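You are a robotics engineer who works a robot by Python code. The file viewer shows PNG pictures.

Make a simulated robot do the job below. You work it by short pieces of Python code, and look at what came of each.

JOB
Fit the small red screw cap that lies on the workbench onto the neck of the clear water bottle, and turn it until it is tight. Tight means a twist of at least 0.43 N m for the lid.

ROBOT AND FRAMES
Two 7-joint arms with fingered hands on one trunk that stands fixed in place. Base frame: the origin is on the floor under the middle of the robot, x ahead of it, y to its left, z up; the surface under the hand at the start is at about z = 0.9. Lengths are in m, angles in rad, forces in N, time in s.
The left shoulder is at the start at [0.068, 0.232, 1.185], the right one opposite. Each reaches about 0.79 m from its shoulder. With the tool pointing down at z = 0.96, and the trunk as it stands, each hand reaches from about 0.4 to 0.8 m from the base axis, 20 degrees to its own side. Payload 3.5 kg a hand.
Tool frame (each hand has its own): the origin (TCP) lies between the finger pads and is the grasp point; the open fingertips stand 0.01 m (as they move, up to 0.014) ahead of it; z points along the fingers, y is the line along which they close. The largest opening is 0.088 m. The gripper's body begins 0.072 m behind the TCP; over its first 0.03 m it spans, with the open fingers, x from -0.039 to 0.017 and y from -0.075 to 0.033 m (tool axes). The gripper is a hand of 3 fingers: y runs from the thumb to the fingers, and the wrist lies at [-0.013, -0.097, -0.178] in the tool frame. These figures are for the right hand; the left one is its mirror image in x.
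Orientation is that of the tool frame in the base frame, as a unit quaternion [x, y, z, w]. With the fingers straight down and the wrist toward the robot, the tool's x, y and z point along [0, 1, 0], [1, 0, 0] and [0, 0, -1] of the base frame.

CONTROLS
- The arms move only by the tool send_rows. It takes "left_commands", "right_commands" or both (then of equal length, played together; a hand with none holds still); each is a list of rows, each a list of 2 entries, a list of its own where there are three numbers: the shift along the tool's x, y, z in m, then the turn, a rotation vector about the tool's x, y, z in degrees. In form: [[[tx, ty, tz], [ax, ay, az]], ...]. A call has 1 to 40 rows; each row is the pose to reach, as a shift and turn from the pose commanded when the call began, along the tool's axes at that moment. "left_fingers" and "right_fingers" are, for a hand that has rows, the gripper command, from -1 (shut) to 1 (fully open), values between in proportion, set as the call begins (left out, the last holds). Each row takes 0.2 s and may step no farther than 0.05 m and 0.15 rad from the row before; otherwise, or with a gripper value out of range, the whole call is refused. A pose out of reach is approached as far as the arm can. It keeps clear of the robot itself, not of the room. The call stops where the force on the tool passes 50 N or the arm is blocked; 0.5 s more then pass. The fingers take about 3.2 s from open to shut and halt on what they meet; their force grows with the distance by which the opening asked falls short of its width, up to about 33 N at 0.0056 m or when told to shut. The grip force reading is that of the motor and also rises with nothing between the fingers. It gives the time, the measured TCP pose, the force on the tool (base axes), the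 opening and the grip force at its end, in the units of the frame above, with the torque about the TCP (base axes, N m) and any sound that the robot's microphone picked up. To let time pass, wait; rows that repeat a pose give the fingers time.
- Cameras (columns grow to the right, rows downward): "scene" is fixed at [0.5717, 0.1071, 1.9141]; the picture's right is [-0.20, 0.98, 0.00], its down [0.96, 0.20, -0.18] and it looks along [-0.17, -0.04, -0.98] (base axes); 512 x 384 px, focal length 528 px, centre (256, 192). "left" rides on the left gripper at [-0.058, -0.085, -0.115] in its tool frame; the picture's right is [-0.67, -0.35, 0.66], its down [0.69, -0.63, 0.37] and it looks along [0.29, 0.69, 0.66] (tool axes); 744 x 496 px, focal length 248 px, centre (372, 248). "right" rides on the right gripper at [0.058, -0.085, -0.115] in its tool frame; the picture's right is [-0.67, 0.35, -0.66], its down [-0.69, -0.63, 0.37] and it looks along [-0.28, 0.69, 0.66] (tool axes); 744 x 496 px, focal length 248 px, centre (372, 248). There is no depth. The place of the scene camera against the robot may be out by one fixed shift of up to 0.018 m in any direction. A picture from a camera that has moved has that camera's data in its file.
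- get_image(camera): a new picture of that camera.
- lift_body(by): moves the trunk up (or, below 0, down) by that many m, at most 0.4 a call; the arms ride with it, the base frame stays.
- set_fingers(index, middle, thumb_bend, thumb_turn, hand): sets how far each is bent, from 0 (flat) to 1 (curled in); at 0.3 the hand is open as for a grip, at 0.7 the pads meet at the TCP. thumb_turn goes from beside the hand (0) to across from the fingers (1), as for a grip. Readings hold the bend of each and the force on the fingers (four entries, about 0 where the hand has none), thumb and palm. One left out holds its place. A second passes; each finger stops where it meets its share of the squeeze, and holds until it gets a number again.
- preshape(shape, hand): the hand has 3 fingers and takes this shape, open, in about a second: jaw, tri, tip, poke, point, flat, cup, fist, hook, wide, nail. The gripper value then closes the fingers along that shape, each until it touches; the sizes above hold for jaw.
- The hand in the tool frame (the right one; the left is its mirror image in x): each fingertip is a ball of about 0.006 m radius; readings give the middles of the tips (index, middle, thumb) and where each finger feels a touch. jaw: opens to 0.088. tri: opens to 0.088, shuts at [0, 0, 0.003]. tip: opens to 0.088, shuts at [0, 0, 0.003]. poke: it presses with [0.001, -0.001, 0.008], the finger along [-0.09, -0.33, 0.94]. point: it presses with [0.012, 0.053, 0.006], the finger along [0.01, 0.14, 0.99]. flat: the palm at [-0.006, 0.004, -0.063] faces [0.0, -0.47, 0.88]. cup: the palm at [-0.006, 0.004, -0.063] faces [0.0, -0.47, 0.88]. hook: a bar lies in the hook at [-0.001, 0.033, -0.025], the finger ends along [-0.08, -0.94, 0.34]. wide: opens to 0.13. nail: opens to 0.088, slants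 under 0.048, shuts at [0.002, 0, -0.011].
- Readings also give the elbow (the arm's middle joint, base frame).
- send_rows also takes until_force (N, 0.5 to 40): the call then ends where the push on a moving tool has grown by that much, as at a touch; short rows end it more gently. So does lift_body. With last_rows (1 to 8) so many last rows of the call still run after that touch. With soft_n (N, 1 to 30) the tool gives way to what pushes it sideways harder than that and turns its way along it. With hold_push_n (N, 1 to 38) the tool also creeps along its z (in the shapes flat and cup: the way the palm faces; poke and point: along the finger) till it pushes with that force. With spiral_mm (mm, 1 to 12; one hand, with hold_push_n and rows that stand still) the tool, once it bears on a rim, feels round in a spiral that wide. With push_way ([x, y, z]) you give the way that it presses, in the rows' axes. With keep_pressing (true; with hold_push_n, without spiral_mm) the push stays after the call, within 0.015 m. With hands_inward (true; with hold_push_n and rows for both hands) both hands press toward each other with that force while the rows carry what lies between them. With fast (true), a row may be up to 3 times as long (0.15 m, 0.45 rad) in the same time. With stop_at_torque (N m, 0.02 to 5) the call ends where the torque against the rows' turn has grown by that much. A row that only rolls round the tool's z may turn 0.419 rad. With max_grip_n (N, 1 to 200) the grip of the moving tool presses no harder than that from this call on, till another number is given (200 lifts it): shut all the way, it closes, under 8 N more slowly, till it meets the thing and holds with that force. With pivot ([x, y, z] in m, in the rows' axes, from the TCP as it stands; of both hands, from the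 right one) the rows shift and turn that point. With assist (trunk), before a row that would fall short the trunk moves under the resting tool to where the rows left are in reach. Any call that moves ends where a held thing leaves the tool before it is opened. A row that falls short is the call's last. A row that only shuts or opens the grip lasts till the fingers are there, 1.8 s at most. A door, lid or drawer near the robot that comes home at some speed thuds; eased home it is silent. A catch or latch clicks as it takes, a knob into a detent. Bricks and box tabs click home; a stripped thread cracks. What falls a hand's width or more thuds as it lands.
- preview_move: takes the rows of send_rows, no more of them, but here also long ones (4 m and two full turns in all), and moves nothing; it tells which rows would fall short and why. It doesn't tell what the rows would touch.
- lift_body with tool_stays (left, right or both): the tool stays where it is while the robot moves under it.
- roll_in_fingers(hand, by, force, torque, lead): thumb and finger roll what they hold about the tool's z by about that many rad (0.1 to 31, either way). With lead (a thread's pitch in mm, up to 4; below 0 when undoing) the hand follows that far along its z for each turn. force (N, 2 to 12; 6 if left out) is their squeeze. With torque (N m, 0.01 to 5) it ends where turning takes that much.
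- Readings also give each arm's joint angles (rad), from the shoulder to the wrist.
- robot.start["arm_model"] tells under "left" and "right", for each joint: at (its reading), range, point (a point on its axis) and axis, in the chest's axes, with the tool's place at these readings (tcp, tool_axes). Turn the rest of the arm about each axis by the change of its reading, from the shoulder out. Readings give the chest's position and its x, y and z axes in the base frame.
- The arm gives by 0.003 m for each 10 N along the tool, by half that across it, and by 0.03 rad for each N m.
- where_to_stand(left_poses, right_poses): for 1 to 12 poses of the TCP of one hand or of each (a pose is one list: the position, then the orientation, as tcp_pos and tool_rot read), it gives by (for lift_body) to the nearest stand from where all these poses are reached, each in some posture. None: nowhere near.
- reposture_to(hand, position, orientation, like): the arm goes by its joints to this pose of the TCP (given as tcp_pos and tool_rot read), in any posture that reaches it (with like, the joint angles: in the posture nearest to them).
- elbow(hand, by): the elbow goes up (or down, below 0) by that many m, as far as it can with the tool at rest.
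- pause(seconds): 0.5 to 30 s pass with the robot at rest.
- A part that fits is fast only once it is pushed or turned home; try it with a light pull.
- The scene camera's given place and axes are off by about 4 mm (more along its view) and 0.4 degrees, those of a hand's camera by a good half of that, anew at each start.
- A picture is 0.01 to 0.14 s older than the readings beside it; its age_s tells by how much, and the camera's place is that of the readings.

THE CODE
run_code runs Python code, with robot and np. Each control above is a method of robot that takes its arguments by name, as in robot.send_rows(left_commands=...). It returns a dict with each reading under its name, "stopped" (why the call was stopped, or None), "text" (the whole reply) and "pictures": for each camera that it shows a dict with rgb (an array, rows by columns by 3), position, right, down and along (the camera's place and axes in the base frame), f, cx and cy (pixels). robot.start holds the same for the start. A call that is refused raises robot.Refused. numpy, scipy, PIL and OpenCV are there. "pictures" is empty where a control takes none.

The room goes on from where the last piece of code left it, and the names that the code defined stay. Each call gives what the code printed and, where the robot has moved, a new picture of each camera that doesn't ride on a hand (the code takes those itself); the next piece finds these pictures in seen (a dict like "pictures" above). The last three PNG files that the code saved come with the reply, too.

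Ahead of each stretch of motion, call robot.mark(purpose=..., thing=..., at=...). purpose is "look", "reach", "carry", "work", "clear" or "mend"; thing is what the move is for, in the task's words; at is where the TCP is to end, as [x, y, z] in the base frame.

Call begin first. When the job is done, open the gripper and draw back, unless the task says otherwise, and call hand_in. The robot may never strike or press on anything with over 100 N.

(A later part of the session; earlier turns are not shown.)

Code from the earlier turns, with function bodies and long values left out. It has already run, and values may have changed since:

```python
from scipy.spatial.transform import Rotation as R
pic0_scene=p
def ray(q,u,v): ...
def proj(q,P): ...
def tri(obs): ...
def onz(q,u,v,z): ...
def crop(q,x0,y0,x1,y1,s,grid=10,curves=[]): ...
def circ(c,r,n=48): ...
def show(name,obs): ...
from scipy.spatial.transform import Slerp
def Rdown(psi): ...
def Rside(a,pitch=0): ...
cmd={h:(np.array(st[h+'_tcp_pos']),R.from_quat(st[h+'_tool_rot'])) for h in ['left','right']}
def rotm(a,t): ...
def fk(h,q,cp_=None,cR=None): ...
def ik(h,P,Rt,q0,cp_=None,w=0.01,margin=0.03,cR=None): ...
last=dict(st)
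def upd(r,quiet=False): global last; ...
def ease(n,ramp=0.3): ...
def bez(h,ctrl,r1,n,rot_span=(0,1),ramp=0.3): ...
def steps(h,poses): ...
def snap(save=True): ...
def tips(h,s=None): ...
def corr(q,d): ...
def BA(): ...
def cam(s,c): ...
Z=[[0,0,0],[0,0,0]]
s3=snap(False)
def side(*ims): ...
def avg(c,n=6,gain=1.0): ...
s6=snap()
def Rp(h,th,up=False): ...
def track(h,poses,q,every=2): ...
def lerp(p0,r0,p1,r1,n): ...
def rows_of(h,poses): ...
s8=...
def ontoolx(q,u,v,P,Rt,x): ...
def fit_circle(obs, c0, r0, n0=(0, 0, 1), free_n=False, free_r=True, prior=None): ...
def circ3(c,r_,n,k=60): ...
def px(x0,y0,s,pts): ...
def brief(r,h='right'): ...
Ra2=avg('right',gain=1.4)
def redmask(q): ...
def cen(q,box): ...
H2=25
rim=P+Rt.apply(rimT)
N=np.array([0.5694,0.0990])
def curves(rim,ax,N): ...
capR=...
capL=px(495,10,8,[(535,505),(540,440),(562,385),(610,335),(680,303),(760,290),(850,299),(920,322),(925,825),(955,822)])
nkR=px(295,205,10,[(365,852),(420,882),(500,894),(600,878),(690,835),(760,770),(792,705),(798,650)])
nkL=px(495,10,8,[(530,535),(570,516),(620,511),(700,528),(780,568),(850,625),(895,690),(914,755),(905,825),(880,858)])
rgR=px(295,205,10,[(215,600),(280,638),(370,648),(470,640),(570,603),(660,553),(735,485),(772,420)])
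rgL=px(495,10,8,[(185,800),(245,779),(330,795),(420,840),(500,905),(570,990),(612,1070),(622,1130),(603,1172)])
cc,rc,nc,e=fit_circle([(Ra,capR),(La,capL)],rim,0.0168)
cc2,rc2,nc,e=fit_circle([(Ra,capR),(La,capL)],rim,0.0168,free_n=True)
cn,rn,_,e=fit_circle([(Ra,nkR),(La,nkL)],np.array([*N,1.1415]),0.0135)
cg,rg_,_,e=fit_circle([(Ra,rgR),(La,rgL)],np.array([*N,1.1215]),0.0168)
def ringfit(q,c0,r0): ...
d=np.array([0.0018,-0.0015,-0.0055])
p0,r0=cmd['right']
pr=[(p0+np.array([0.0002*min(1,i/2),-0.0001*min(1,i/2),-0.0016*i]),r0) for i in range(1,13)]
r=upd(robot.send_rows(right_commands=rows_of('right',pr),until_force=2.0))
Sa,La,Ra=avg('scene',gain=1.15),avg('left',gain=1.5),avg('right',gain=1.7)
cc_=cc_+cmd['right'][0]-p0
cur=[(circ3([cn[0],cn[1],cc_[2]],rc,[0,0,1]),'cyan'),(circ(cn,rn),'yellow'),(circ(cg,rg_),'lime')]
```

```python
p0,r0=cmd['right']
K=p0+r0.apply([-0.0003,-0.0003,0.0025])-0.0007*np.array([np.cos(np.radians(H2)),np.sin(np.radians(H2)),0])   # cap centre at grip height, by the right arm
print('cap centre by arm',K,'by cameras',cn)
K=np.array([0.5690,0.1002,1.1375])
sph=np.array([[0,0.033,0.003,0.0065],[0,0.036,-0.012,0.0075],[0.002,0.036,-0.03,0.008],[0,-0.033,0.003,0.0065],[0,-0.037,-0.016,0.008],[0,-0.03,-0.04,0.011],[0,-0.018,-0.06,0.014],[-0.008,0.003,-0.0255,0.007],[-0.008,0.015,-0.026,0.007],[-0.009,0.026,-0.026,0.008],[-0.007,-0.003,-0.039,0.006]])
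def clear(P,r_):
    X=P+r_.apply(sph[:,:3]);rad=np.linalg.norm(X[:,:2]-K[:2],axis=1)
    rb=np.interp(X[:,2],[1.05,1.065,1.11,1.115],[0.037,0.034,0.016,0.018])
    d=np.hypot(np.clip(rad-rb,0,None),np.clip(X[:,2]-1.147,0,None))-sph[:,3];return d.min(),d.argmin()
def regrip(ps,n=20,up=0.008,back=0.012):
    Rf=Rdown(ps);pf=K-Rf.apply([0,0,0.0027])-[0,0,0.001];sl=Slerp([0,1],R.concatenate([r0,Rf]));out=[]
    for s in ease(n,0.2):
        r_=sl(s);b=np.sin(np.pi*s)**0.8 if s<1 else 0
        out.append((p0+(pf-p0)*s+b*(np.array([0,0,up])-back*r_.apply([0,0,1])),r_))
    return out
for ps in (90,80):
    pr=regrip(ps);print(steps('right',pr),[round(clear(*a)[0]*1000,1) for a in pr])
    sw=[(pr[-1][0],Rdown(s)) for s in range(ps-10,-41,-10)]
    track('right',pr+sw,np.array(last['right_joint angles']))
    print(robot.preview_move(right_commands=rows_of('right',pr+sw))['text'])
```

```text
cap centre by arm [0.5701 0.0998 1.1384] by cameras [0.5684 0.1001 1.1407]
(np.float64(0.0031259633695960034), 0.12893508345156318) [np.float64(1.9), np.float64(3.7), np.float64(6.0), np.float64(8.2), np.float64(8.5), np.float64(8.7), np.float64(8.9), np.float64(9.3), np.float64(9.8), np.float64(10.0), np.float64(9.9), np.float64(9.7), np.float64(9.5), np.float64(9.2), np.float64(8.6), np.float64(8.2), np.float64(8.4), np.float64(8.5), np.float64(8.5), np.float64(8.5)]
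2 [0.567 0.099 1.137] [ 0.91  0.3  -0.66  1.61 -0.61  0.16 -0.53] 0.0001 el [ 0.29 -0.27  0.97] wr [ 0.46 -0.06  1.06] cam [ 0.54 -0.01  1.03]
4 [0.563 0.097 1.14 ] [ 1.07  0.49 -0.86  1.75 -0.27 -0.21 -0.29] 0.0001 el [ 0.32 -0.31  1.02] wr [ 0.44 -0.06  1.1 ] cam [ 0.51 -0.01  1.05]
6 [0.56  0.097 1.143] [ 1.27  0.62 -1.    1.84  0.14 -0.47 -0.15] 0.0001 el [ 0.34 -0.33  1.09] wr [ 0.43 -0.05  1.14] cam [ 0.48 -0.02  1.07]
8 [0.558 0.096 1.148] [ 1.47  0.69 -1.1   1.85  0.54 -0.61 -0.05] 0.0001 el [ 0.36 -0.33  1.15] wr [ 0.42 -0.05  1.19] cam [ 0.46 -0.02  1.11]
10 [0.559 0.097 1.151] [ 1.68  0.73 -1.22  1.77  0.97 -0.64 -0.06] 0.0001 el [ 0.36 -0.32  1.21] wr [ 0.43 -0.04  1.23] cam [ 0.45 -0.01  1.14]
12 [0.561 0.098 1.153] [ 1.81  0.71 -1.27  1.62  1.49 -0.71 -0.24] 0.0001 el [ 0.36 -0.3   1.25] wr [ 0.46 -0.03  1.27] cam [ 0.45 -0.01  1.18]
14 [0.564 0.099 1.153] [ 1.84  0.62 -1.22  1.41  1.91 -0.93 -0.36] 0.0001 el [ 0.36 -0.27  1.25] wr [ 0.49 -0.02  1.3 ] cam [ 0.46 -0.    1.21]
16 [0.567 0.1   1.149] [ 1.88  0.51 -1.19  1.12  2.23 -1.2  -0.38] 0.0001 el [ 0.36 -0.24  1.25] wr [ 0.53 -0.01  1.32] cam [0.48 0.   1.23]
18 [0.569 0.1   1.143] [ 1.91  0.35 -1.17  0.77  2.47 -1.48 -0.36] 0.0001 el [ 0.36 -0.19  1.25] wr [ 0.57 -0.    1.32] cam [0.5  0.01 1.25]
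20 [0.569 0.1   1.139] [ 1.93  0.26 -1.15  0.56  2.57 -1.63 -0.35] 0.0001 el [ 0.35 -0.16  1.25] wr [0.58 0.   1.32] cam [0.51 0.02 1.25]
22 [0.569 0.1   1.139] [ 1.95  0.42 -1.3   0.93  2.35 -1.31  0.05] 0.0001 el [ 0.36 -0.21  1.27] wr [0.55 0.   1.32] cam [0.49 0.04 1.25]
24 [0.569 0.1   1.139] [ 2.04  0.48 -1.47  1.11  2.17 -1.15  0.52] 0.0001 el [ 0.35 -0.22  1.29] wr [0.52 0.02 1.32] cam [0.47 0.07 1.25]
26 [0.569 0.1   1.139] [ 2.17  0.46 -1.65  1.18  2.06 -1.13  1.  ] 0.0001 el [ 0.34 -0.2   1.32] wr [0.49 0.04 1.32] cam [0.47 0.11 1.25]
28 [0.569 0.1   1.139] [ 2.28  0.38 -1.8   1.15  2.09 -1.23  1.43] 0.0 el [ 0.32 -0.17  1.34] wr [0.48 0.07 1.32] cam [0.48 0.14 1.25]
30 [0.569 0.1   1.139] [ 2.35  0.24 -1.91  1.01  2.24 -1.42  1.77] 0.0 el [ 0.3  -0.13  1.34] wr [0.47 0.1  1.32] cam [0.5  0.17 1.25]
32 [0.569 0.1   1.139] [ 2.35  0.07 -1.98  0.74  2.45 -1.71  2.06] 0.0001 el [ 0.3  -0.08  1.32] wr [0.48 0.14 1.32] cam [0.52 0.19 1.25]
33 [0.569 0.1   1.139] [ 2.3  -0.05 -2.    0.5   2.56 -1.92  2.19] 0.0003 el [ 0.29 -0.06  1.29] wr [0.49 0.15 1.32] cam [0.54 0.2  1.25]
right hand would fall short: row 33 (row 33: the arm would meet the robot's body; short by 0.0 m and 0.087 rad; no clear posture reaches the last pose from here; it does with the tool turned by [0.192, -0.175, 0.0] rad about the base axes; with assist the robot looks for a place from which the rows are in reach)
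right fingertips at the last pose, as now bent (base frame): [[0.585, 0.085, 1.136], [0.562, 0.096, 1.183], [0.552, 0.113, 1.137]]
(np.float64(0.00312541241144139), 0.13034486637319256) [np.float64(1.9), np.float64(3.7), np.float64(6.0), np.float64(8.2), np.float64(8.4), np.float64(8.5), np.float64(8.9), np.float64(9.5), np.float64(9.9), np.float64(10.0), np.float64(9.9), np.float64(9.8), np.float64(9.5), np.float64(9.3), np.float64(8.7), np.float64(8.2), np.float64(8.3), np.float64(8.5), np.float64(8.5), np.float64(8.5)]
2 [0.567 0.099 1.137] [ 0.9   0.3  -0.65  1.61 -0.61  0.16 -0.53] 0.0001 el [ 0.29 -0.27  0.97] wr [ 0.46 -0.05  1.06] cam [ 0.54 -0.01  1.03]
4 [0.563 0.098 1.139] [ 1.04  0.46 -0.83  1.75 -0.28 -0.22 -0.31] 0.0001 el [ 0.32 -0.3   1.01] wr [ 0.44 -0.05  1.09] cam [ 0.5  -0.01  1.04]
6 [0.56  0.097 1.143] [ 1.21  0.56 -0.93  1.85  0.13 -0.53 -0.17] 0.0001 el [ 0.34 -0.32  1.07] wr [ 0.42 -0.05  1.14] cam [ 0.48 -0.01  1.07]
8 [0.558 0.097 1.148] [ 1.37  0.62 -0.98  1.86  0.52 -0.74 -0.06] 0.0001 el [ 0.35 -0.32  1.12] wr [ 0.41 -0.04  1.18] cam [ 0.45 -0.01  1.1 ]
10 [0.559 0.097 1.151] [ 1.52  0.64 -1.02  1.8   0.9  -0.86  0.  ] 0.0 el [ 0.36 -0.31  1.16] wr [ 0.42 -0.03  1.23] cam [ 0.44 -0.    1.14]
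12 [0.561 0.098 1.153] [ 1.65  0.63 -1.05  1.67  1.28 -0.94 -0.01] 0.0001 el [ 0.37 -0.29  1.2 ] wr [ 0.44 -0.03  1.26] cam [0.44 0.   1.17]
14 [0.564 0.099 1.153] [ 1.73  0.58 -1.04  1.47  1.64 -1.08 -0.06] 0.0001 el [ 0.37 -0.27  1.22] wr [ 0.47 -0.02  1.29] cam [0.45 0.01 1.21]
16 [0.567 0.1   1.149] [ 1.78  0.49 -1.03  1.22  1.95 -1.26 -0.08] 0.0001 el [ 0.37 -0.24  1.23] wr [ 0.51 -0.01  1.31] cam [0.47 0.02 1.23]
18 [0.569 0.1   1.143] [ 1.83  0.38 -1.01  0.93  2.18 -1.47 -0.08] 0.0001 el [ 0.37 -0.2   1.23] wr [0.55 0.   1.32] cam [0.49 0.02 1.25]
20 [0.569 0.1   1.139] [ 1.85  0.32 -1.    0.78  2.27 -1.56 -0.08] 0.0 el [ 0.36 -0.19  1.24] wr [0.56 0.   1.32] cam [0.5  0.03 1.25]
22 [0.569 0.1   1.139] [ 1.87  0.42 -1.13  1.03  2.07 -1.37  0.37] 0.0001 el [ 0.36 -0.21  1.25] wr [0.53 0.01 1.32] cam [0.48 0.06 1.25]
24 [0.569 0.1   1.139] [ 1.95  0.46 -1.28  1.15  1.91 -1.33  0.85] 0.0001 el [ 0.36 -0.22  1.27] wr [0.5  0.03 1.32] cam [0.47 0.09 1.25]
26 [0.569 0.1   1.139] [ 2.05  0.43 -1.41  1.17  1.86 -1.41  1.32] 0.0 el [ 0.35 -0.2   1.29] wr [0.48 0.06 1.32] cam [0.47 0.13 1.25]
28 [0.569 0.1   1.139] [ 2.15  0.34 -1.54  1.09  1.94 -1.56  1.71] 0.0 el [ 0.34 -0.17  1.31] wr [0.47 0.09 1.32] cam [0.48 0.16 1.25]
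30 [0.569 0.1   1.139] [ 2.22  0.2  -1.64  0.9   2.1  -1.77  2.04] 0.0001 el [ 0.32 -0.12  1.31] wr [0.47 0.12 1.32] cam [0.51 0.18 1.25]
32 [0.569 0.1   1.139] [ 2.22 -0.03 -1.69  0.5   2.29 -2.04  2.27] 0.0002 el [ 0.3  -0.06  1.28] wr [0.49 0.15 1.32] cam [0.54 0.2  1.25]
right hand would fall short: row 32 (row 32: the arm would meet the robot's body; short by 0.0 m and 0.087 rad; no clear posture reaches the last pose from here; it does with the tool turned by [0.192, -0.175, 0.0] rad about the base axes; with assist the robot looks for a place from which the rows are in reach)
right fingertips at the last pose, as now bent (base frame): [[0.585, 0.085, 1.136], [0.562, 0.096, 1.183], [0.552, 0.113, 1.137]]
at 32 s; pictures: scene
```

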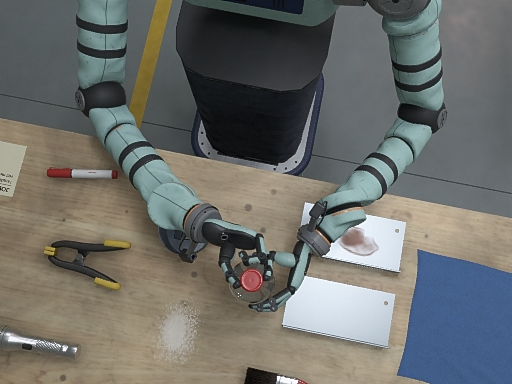

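```python
PS0=85
def regrip(ps,n=20,up=0.006,back=0.016):
    Rf=Rdown(ps);pf=K-Rf.apply([0,0,0.0027])-[0,0,0.0005];sl=Slerp([0,1],R.concatenate([r0,Rf]));out=[]
    for i,s in enumerate(ease(n,0.2)):
        r_=sl(s);t=(i+1)/n;b=np.sin(np.pi/2*min(1,t/0.22))**1.5*np.sin(np.pi/2*min(1,(1-t)/0.4))**2
        out.append((p0+(pf-p0)*s+b*(np.array([0,0,up])-back*r_.apply([0,0,1])),r_))
    return out
pr=regrip(PS0);print(steps('right',pr),[float(round(clear(*a)[0]*1000,1)) for a in pr])
sw=[(pr[-1][0],Rdown(s)) for s in range(PS0-10,-26,-10)]
pv=robot.preview_move(right_commands=rows_of('right',pr+sw))['text'];print(pv)
if 'every row' in pv:
    robot.mark(purpose='reach',thing='small red screw cap',at=[float(a) for a in pr[-1][0]])
    r=upd(robot.send_rows(right_commands=[Z],right_fingers=0.12),True);brief(r)
    r=upd(robot.send_rows(right_commands=rows_of('right',pr)));print(pr[-1][0],pr[-1][1].as_quat())
    Sa,La,Ra=avg('scene',gain=1.1),avg('left',gain=1.4),avg('right',gain=1.3)
    cur=[(circ3([cn[0],cn[1],1.126],rc,[0,0,1]),'cyan'),(circ3([cn[0],cn[1],1.1465],0.0168,[0,0,1]),'blue'),(circ(cg,rg_),'lime'),(tips('right'),'yellow')]
    crop(Ra,270,215,420,365,7,10,curves=cur).save('b.png')
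    crop(La,480,0,700,190,6,10,curves=cur).save('c.png')
```

```text
(np.float64(0.004743619077363972), 0.129585407153145) [3.9, 8.5, 9.6, 10.5, 10.7, 10.5, 10.4, 10.5, 10.7, 11.1, 11.2, 11.0, 10.8, 10.1, 9.2, 8.2, 8.3, 8.5, 8.5, 8.5]
every row is in reach
right fingertips at the last pose, as now bent (base frame): [[0.589, 0.09, 1.137], [0.563, 0.095, 1.183], [0.549, 0.108, 1.137]]
t 33.5 stopped None None
  right_tcp_pos [0.5687, 0.0997, 1.1364]
  right_tool_rot [-0.104, 0.452, 0.193, 0.865]
  right_force [-0.4, 0.4, 0.6]
  right_mean force [0.2, -0.07, 0.48]
  right_ft_torque [0.01, 0.0, 0.01]
  right_gripper_width 0.0484
  right_finger_force 0.1
  right_shape tip
  right_bend [0.47, 0.93, 0.49, 1.0]
  right_finger forces [0.0, 0.1, 0.0, 0.0, 0.0, 0.0]
  right_fingertips [[-0.0012, 0.0304, 0.0025], [-0.007, -0.0023, -0.0399], [-0.0003, -0.0314, 0.0018]]
  right_joint angles [0.864, 0.227, -0.578, 1.545, -0.688, 0.328, -0.679]
  right_elbow [0.2821, -0.2552, 0.9593]
  right joints allow a turn about the tool's z of [1.571, -5.236]
clock: 37.9
left_tcp_pos: [0.5704, 0.0961, 1.0061]
left_tool_rot: [0.405, 0.58, -0.406, 0.578]
left_force: [-0.3, -1.4, 0.0]
left_ft_torque: [-0.01, 0.0, -0.01]
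left_gripper_width: 0.067
left_finger_force: 16.0
left_shape: wide
left_bend: [0.4, 0.4, 0.41, 0.99]
left_finger forces: [9.3, 5.6, 0.1, 0.1, 15.3, 0.1]
left_fingertips: [[-0.0048, 0.0389, 0.004], [0.0086, 0.0393, 0.0044], [0.0, -0.0392, 0.0021]]
left_touch: [[-0.0059, 0.0361, 0.0019], [0.0094, 0.0345, 0.003], [0.0005, -0.035, 0.0034]]
left_joint angles: [0.429, 0.503, -0.318, 1.864, 0.717, -0.426, 1.679]
left_elbow: [0.1742, 0.3671, 0.916]
right_tcp_pos: [0.5691, 0.1001, 1.1404]
right_tool_rot: [0.046, 0.999, 0.003, 0.001]
right_force: [-0.2, -0.4, -0.1]
right_ft_torque: [0.01, 0.01, -0.02]
right_gripper_width: 0.0488
right_finger_force: 0.1
right_shape: tip
right_bend: [0.47, 0.93, 0.48, 1.0]
right_finger forces: [0.1, 0.1, 0.1, 0.0, 0.0, 0.1]
right_fingertips: [[-0.0012, 0.0304, 0.0025], [-0.0061, -0.0029, -0.0394], [-0.0003, -0.0314, 0.0018]]
right_joint angles: [1.93, 0.335, -1.204, 0.728, 2.512, -1.508, -0.239]
right_elbow: [0.3586, -0.1825, 1.2569]
right joints allow a turn about the tool's z of: [1.745, -0.175]
trunk travel left (down, up): [-0.242, 0.213]
chest position: [0.0107, 0.0012, 1.1651]
chest axes: [[0.9923, -0.0001, -0.1241], [0.0, 1.0, -0.0008], [0.1241, 0.0008, 0.9923]]
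[0.569  0.1002 1.1397] [ 0.0436  0.999  -0.     -0.    ]
at 38 s; pictures: scene, b.png, c.png
```

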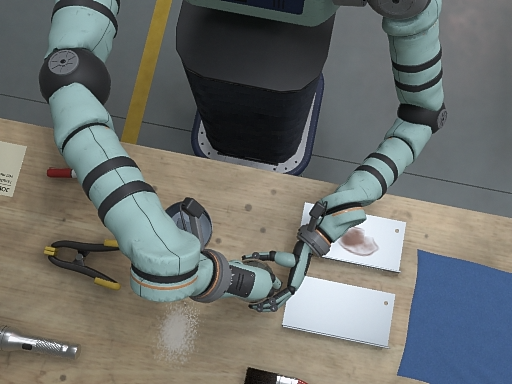

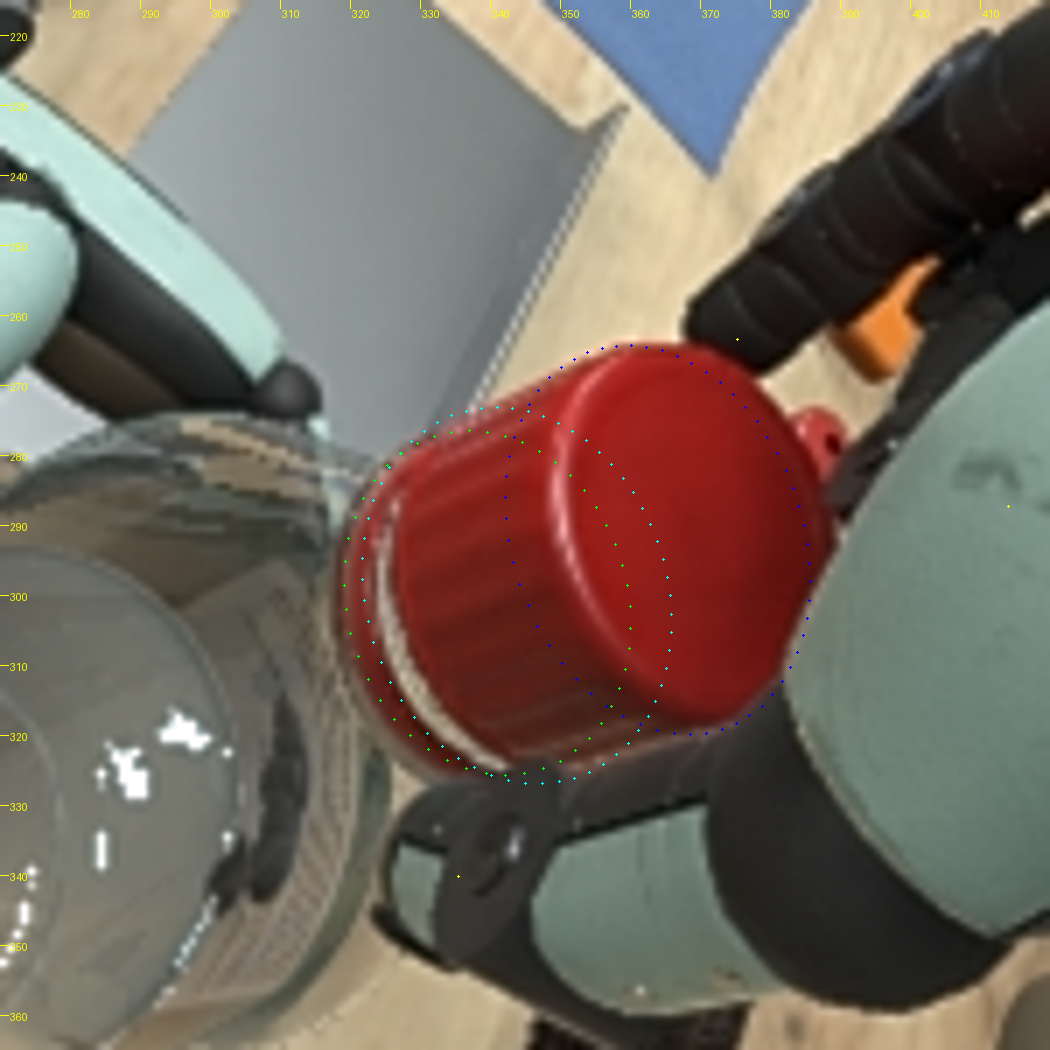

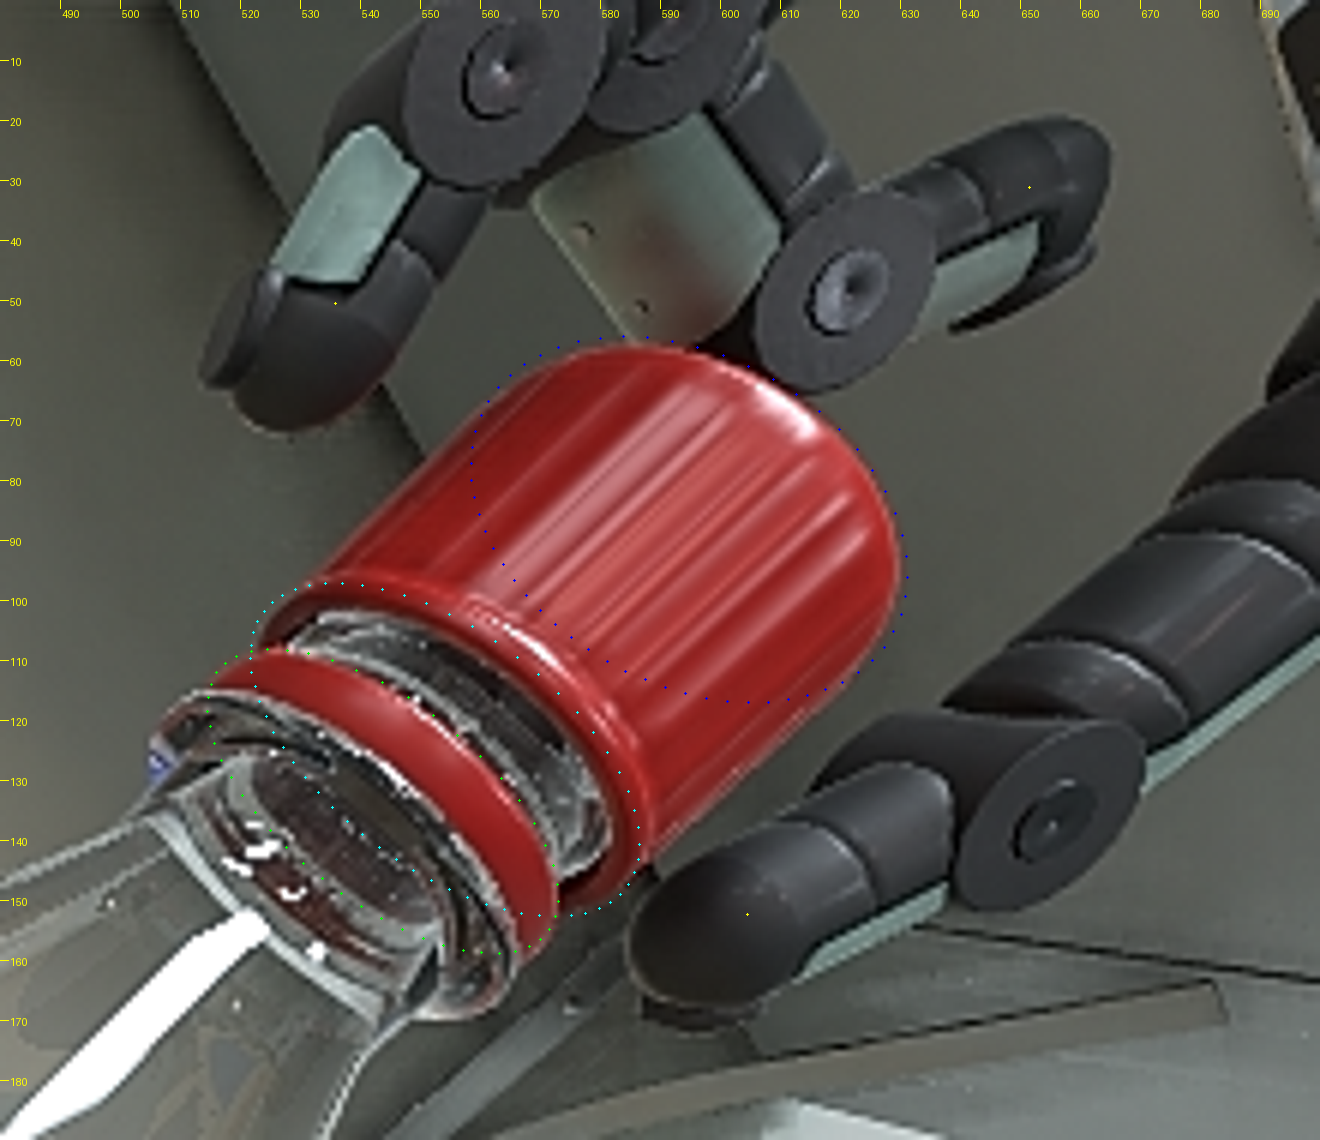

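```python
ti,e1=tri([(Ra,374.6,261.9),(La,533,57.5)]);tt,e2=tri([(Ra,334.6,336.7),(La,600.3,154.2)])
capL=px(480,0,6,[(253,640),(275,597),(335,575),(410,583),(490,615),(560,665),(615,730),(643,800),(640,865),(605,903),(565,915)])
capR=px(270,215,7,[(412,478),(397,520),(393,580),(407,645),(440,705),(480,745),(515,764)])
c1,r1,_,e=fit_circle([(Ra,capR),(La,capL)],np.array([cn[0],cn[1],1.126]),0.0175,free_r=False)
P,Rt=cmd['right']
print(ti,e1,tt,e2,c1,e)
print('tool frame: index',Rt.inv().apply(ti-P),'thumb',Rt.inv().apply(tt-P),'cap rim',Rt.inv().apply(c1-P))
print(Rt.inv().apply(Ra['position']-P))
```

```text
[0.5725 0.1303 1.1366] [array([-1.2,  1.7]), array([ 0.9, -4.2])] [0.566  0.0706 1.1363] [array([-0.6,  0.5]), array([-0.1, -0.8])] [0.5699 0.0999 1.1277] 1.2895937039486074
tool frame: index [-0.0006  0.0304  0.004 ] thumb [ 0.0004 -0.0297  0.0039] cap rim [-0.0008 -0.0002  0.0127]
[ 0.0578 -0.0851 -0.1163]
at 38 s; pictures: none, as the robot has not moved
```

```python
robot.mark(purpose='work',thing='small red screw cap',at=[float(a) for a in cmd['right'][0]])
def short(r):
    print('t',r['clock'],'| stop:',r['stopped'],'| heard:',r.get('heard'))
    print('  R',r['right_tcp_pos'],'psi %.1f'%psi_now(),'F',r.get('right_mean force',r['right_force']),'T',r['right_ft_torque'],'w',r['right_gripper_width'],r['right_finger forces'],r['right_fingertips'][0],r['right_fingertips'][2])
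    print('  L',r['left_tcp_pos'],'F',r['left_force'],'T',r['left_ft_torque'],'w',r['left_gripper_width'],r['left_finger forces'],r['left_fingertips'])
def psi_now():
    y=cmd['right'][1].apply([0,1,0]);return np.degrees(np.arctan2(y[1],y[0]))
def roll(deg,n,ramp=0.25): return [[[0,0,0],[0,0,float(deg*s)]] for s in ease(n,ramp)]
hist=[La]
r=upd(robot.send_rows(right_commands=[[[-0.0007,0,0],[0,0,0]]]*2,right_fingers=-1,max_grip_n=6),True);short(r)
if r['right_finger forces'][0]<4:
    r=upd(robot.send_rows(right_commands=[Z],right_fingers=-1),True);short(r)
hist.append(avg('left',3,1.4))
if r['right_finger forces'][0]>3.5:
    r=upd(robot.send_rows(right_commands=roll(105,13),hold_push_n=2.5,stop_at_torque=0.14),True);short(r);print(r['text'][-400:])
    hist.append(avg('left',3,1.4))
side(*[crop(q,495,30,655,180,3,20) for q in hist]).save('a.png')
crop(hist[-1],480,0,700,190,6,10,curves=cur[:3]).save('c.png')
```

```text
t 40.2 | stop: None | heard: None
  R [0.5712, 0.101, 1.1393] psi 84.6 F [-0.1, 2.1, 0.7] T [0.0, 0.0, -0.03] w 0.0299 [6.3, 0.0, 0.0, 0.0, 5.1, 0.1] [0.0002, 0.0191, 0.0031] [-0.0005, -0.0222, 0.0021]
  L [0.5704, 0.0957, 1.0063] F [-0.2, -1.5, 0.2] T [0.03, -0.08, -0.02] w 0.067 [9.0, 5.4, 0.0, 0.1, 16.0, 0.1] [[-0.0048, 0.0389, 0.004], [0.0099, 0.0391, 0.0044], [0.0, -0.0392, 0.0021]]
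t 43.2 | stop: None | heard: None
  R [0.5699, 0.1007, 1.1377] psi -20.2 F [0.2, -0.9, 1.9] T [0.0, 0.03, 0.01] w 0.0299 [5.5, 0.0, 0.1, 0.0, 5.6, 0.0] [0.0002, 0.0191, 0.0031] [-0.0005, -0.0222, 0.0021]
  L [0.5695, 0.099, 1.0054] F [1.0, 0.8, -0.1] T [0.0, 0.06, -0.01] w 0.0675 [9.6, 5.7, 0.0, 0.0, 15.3, 0.0] [[-0.0048, 0.0389, 0.004], [0.0087, 0.0389, 0.0042], [0.0, -0.0392, 0.0021]]
[0.0008, 0.0156, 0.0033], -, [0.0016, -0.018, 0.0027]]
right_joint angles: [2.349, 0.185, -1.909, 0.927, 2.307, -1.571, 1.948]
right_elbow: [0.3026, -0.11, 1.3373]
right joints allow a turn about the tool's z of: [0.0, -1.92]
trunk travel left (down, up): [-0.242, 0.213]
chest position: [0.0083, 0.0016, 1.1649]
chest axes: [[0.9923, -0.0002, -0.1235], [0.0, 1.0, -0.0013], [0.1235, 0.0013, 0.9923]]
at 43 s; pictures: scene, a.png, c.png
```

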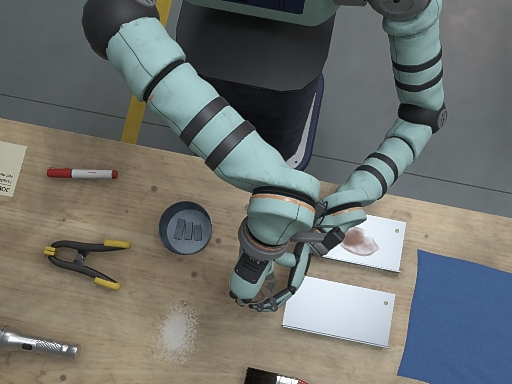

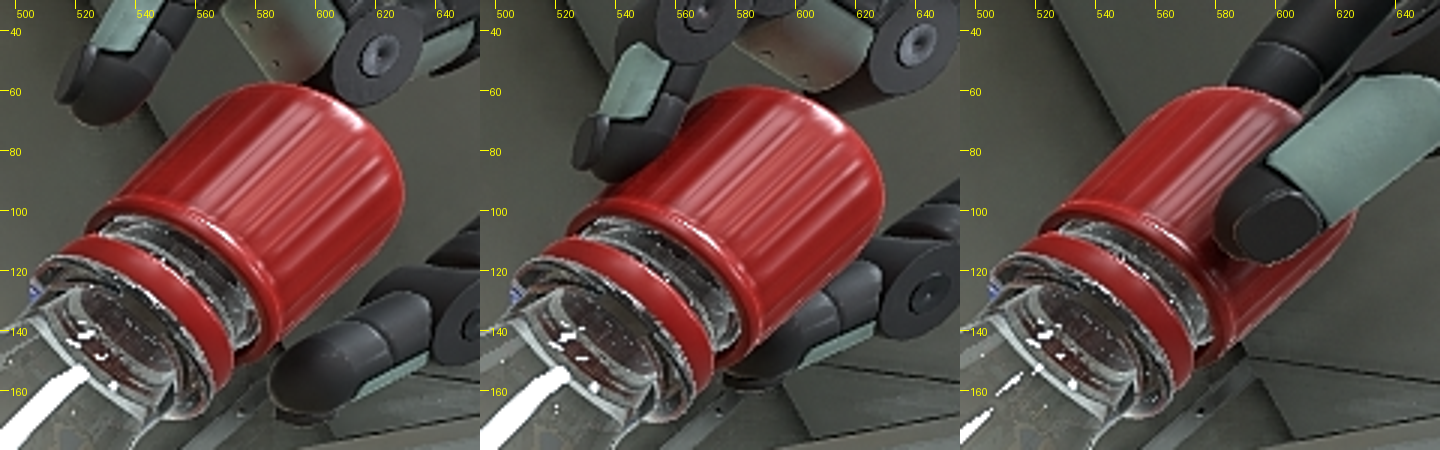

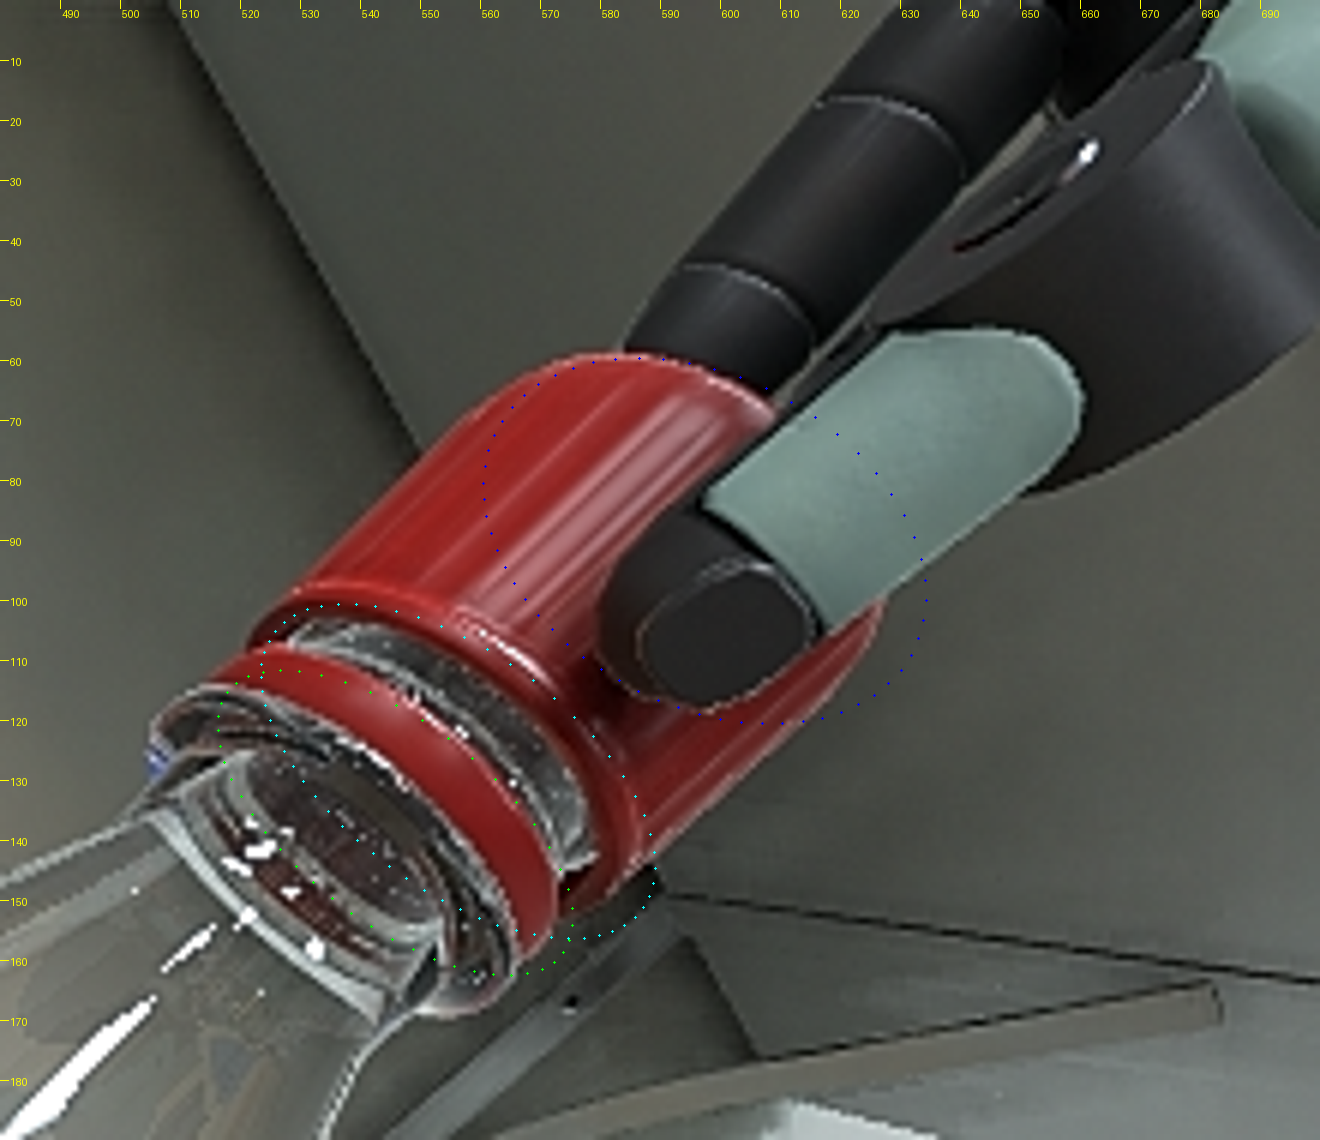

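```python
turned=105.0
def wind_back(ps=85,n=9):
    p0,r0=cmd['right'];tgt=np.array([0.5696,0.1004,1.1400-0.0027*turned/360])
    d=r0.inv().apply(tgt-p0);deg=psi_now()-ps
    d[:2]*=0.5
    rows=[Z]+[[[0,0,0],[0,0,float(deg*s)]] for s in ease(n,0.3)]
    # the small shift rides on the last, short row
    rows[-1][0]=[float(a) for a in d]
    r=upd(robot.send_rows(right_commands=rows,right_fingers=-0.02),True);short(r);return r
def stroke(grip=8,deg=105,n=12,tq=0.14,push=2.5):
    global turned
    a=psi_now()
    r=upd(robot.send_rows(right_commands=[Z]+roll(deg,n),right_fingers=-1,max_grip_n=grip,hold_push_n=push,stop_at_torque=tq),True);short(r)
    turned+=a-psi_now();print('turned',turned);return r
wind_back();hist.append(avg('left',3,1.4))
stroke();hist.append(avg('left',3,1.4))
side(*[crop(q,495,30,655,180,3,20) for q in [hist[0]]+hist[-2:]]).save('a.png')
```

```text
t 46.4 | stop: None | heard: None
  R [0.5698, 0.1006, 1.1379] psi 85.1 F [0.7, -0.1, 0.9] T [0.01, 0.03, 0.03] w 0.043 [0.0, 0.0, 0.1, 0.0, 0.1, 0.0] [0.0001, 0.0274, 0.0027] [-0.0008, -0.0293, 0.0029]
  L [0.5698, 0.0987, 1.0052] F [1.2, -0.5, -0.6] T [0.02, 0.0, 0.0] w 0.0675 [9.5, 5.6, 0.0, 0.0, 14.9, 0.0] [[-0.0048, 0.0389, 0.004], [0.0087, 0.0389, 0.0042], [0.0, -0.0392, 0.0021]]
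t 50.6 | stop: None | heard: None
  R [0.5686, 0.0994, 1.1378] psi -20.0 F [1.1, 0.4, 1.2] T [0.03, 0.0, 0.03] w 0.029 [7.7, 0.1, 0.1, 0.0, 7.2, 0.1] [-0.0007, 0.0201, 0.0035] [-0.001, -0.0217, 0.0032]
  L [0.5697, 0.0986, 1.0052] F [-1.0, -1.4, 0.0] T [0.01, 0.01, -0.04] w 0.0675 [9.1, 5.5, 0.1, 0.0, 15.8, 0.0] [[-0.0048, 0.0389, 0.004], [0.0087, 0.0389, 0.0042], [0.0, -0.0392, 0.0021]]
turned 210.02168835140935
at 51 s; pictures: scene, a.png
```

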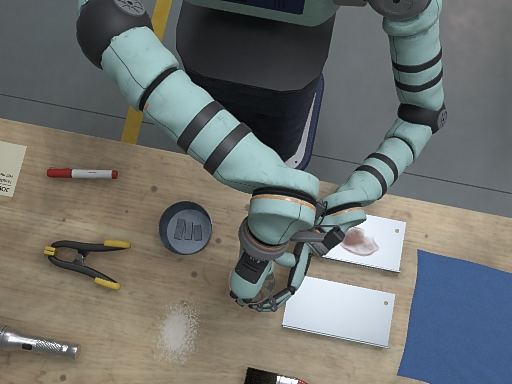

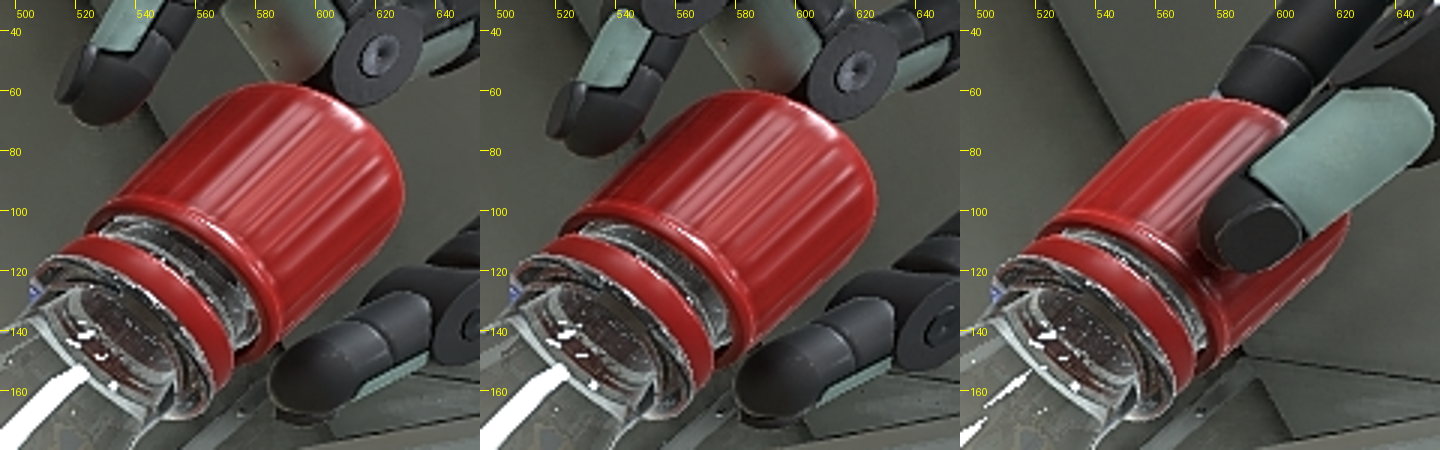

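```python
wind_back();hist.append(avg('left',3,1.4))
r=stroke(grip=10);hist.append(avg('left',3,1.4))
side(*[crop(q,495,30,655,180,3,20) for q in [hist[0]]+hist[-2:]]).save('a.png')
```

```text
t 54.1 | stop: None | heard: None
  R [0.5703, 0.0996, 1.136] psi 85.0 F [-0.2, 0.2, -0.4] T [-0.01, -0.01, 0.0] w 0.0428 [0.0, 0.1, 0.0, 0.0, 0.1, 0.1] [0.0008, 0.0278, 0.003] [-0.0004, -0.028, 0.003]
  L [0.5698, 0.0986, 1.0054] F [1.5, -0.4, 1.4] T [-0.02, 0.02, -0.02] w 0.0671 [9.4, 6.2, 0.0, 0.0, 15.3, 0.1] [[-0.0048, 0.0389, 0.004], [0.0102, 0.0388, 0.004], [0.0, -0.0392, 0.0021]]
t 57.5 | stop: stopped in row 9 (right hand): the torque grew by the amount asked; the commanded pose is now the measured one | heard: None
  R [0.5704, 0.0976, 1.1349] psi 30.8 F [-0.3, 0.4, 1.5] T [0.04, 0.0, 0.15] w 0.03 [8.9, 0.0, 0.0, 0.0, 8.9, 0.0] [-0.001, 0.0207, 0.0034] [-0.0009, -0.0224, 0.0013]
  L [0.5693, 0.0975, 1.0065] F [-0.4, 0.0, 0.5] T [0.0, 0.05, -0.18] w 0.0676 [9.5, 5.7, 0.1, 0.1, 15.6, 0.0] [[-0.0048, 0.0389, 0.004], [0.0094, 0.0389, 0.0039], [0.0, -0.0392, 0.0021]]
turned 264.15509756093275
at 57 s; pictures: scene, a.png
```

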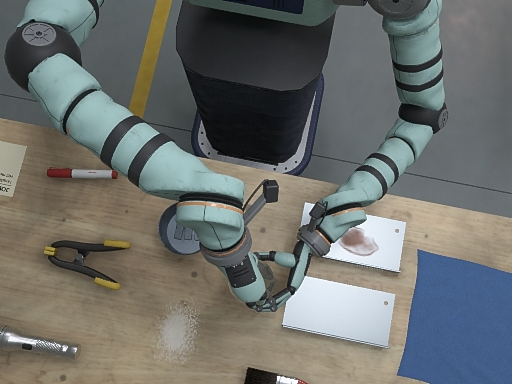

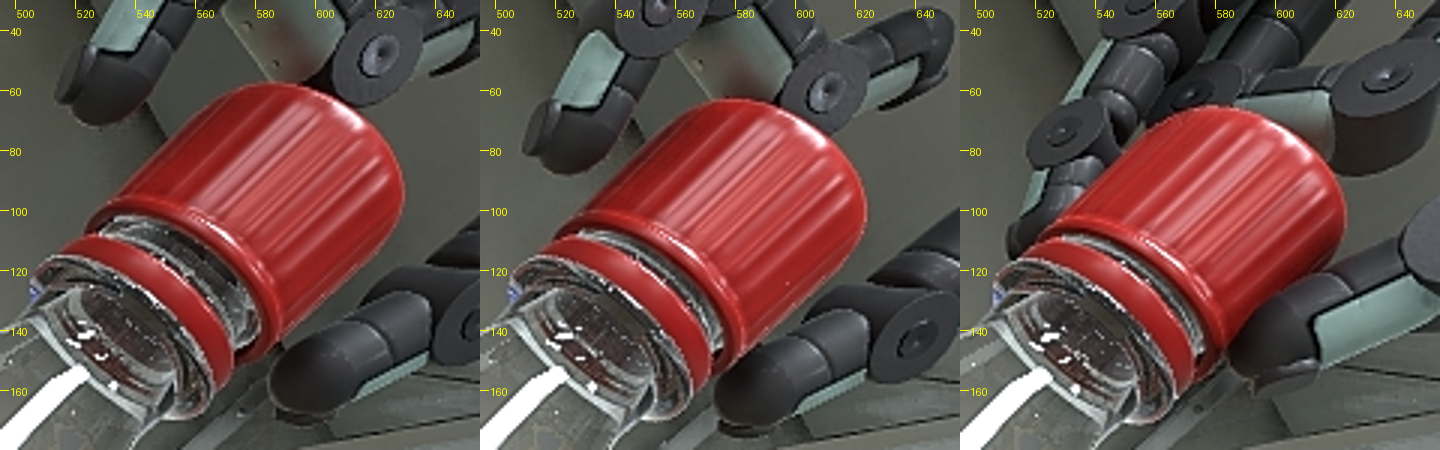

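```python
Lb=avg('left',3,1.0)
a=psi_now()
r=upd(robot.send_rows(right_commands=[Z]+[[[0,0,0],[0,0,2.0*i]] for i in range(1,11)],right_fingers=-1,max_grip_n=24,stop_at_torque=0.37),True);short(r);turned+=a-psi_now();print(turned,r.get('right_touch'))
hist.append(avg('left',3,1.4));La=avg('left',3,1.0)
side(*[crop(q,495,30,655,180,4,20) for q in hist[-2:]]).save('a.png')
side(crop(Lb,220,180,500,440,2,20),crop(La,220,180,500,440,2,20)).save('b.png')
crop(avg('right',3,1.3),270,215,420,365,6,10).save('c.png')
```

```text
t 60.7 | stop: None | heard: None
  R [0.5696, 0.0983, 1.134] psi 11.6 F [0.7, -0.3, 1.2] T [0.02, -0.07, 0.49] w 0.0246 [25.0, 0.0, 0.0, 0.0, 24.4, 0.0] [0.0009, 0.0185, 0.0033] [-0.003, -0.0205, 0.0016]
  L [0.5693, 0.0974, 1.0066] F [0.6, 0.5, 0.0] T [0.03, 0.0, -0.47] w 0.0674 [9.4, 6.0, 0.0, 0.1, 15.8, 0.0] [[-0.0048, 0.0389, 0.004], [0.0094, 0.0389, 0.0039], [0.0, -0.0392, 0.0021]]
283.3710054253277 [[0.0015, 0.0176, 0.003], None, [-0.0021, -0.0174, 0.0022]]
at 61 s; pictures: scene, a.png, b.png, c.png
```

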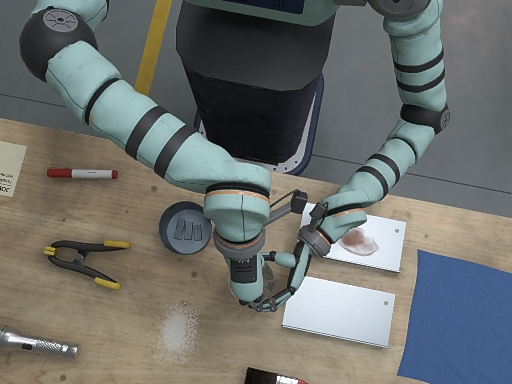

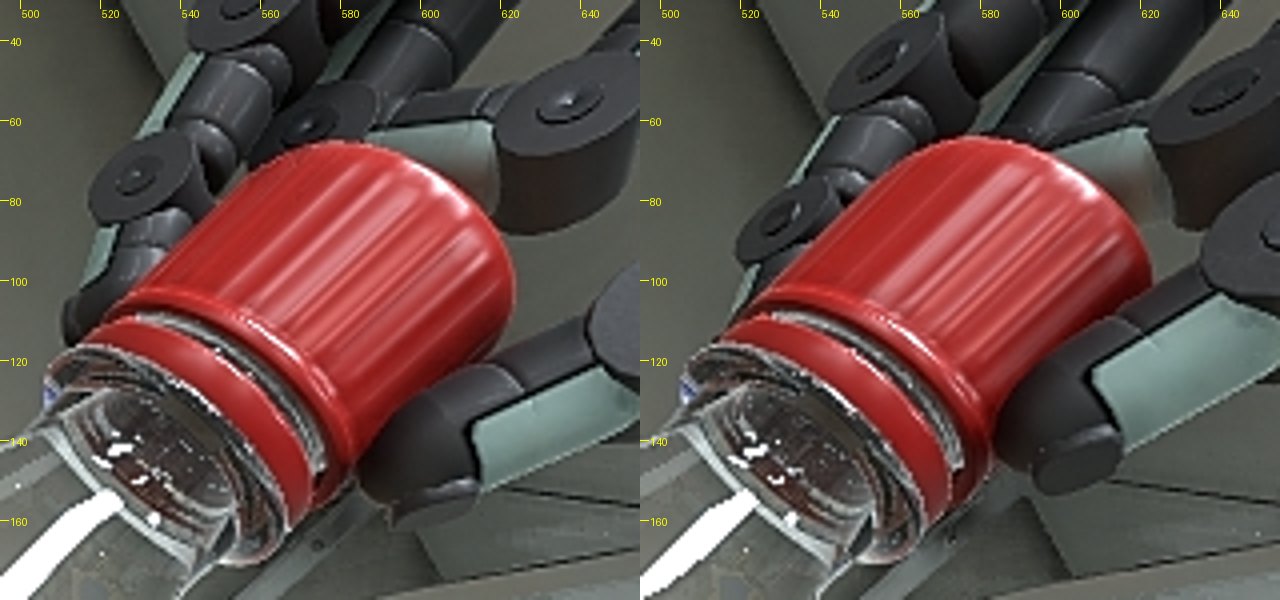

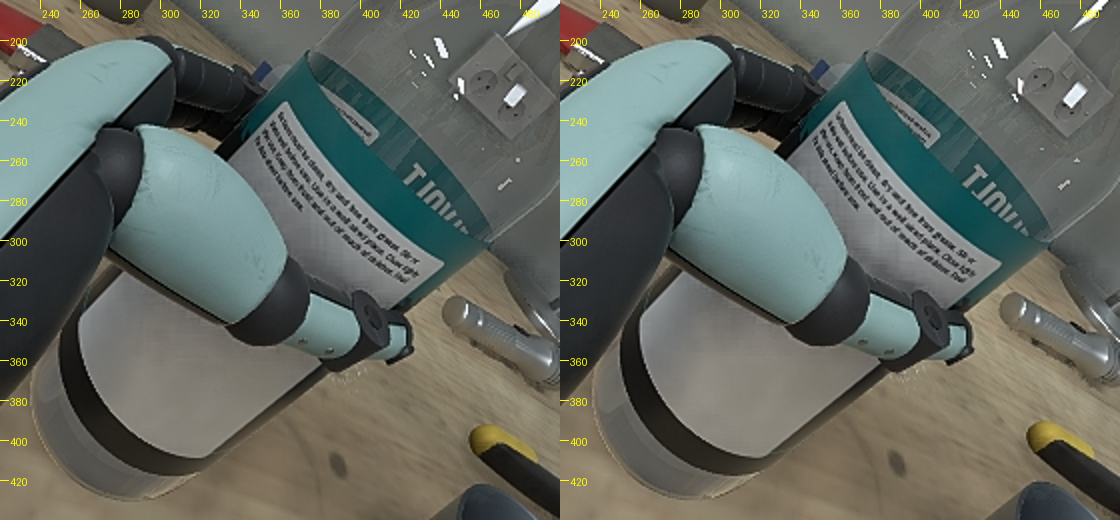

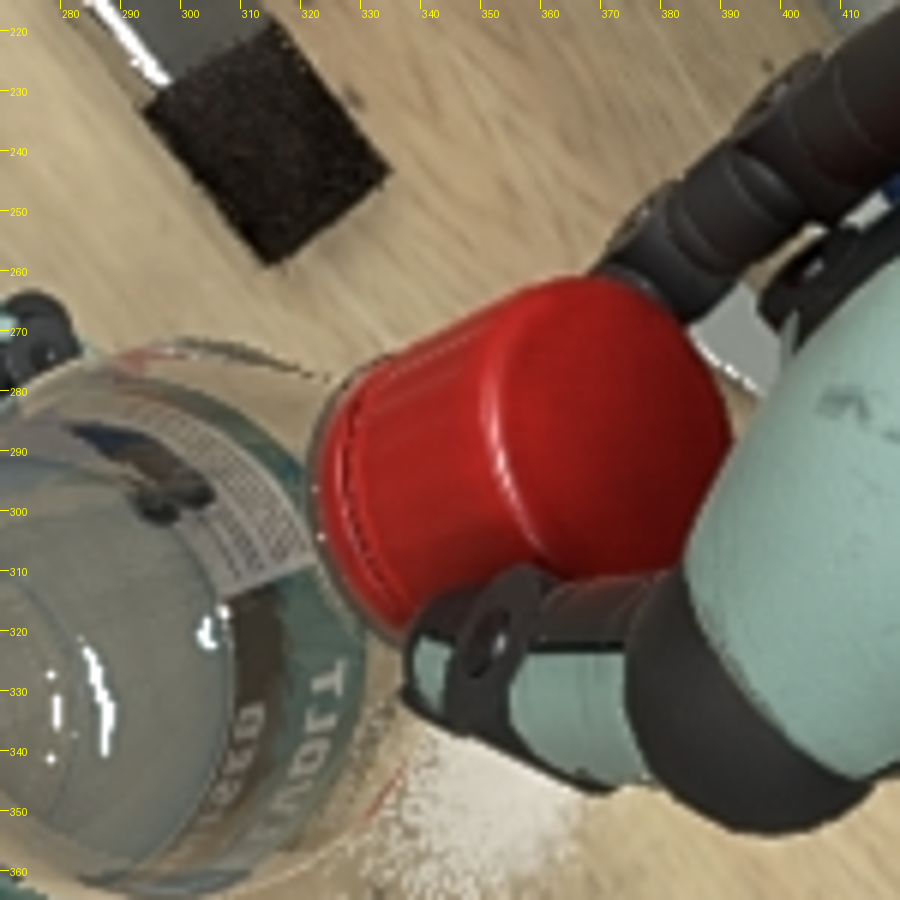

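```python
a=psi_now()
r=upd(robot.send_rows(right_commands=[[[0,0,0],[0,0,1.5*i]] for i in range(1,5)],stop_at_torque=0.13),True);short(r);turned+=a-psi_now();print(turned,r.get('right_touch'))
hist.append(avg('left',3,1.4))
side(*[crop(q,495,40,645,180,5,20) for q in hist[-2:]]).save('a.png')
```

```text
t 62.0 | stop: None | heard: None
  R [0.5697, 0.0982, 1.134] psi 5.7 F [0.8, -0.8, 2.8] T [0.04, -0.02, 0.6] w 0.0247 [24.9, 0.0, 0.0, 0.1, 24.7, 0.0] [0.0026, 0.0193, 0.0032] [-0.0021, -0.0195, 0.0014]
  L [0.5691, 0.097, 1.0066] F [0.9, -1.9, 0.3] T [-0.01, 0.01, -0.57] w 0.0674 [10.2, 6.0, 0.1, 0.0, 15.2, 0.0] [[-0.0048, 0.0389, 0.004], [0.0094, 0.0389, 0.0039], [0.0, -0.0392, 0.0021]]
289.3007135713414 [[0.0013, 0.0163, 0.0032], None, [-0.0021, -0.0165, 0.0017]]
at 62 s; pictures: scene, a.png
```

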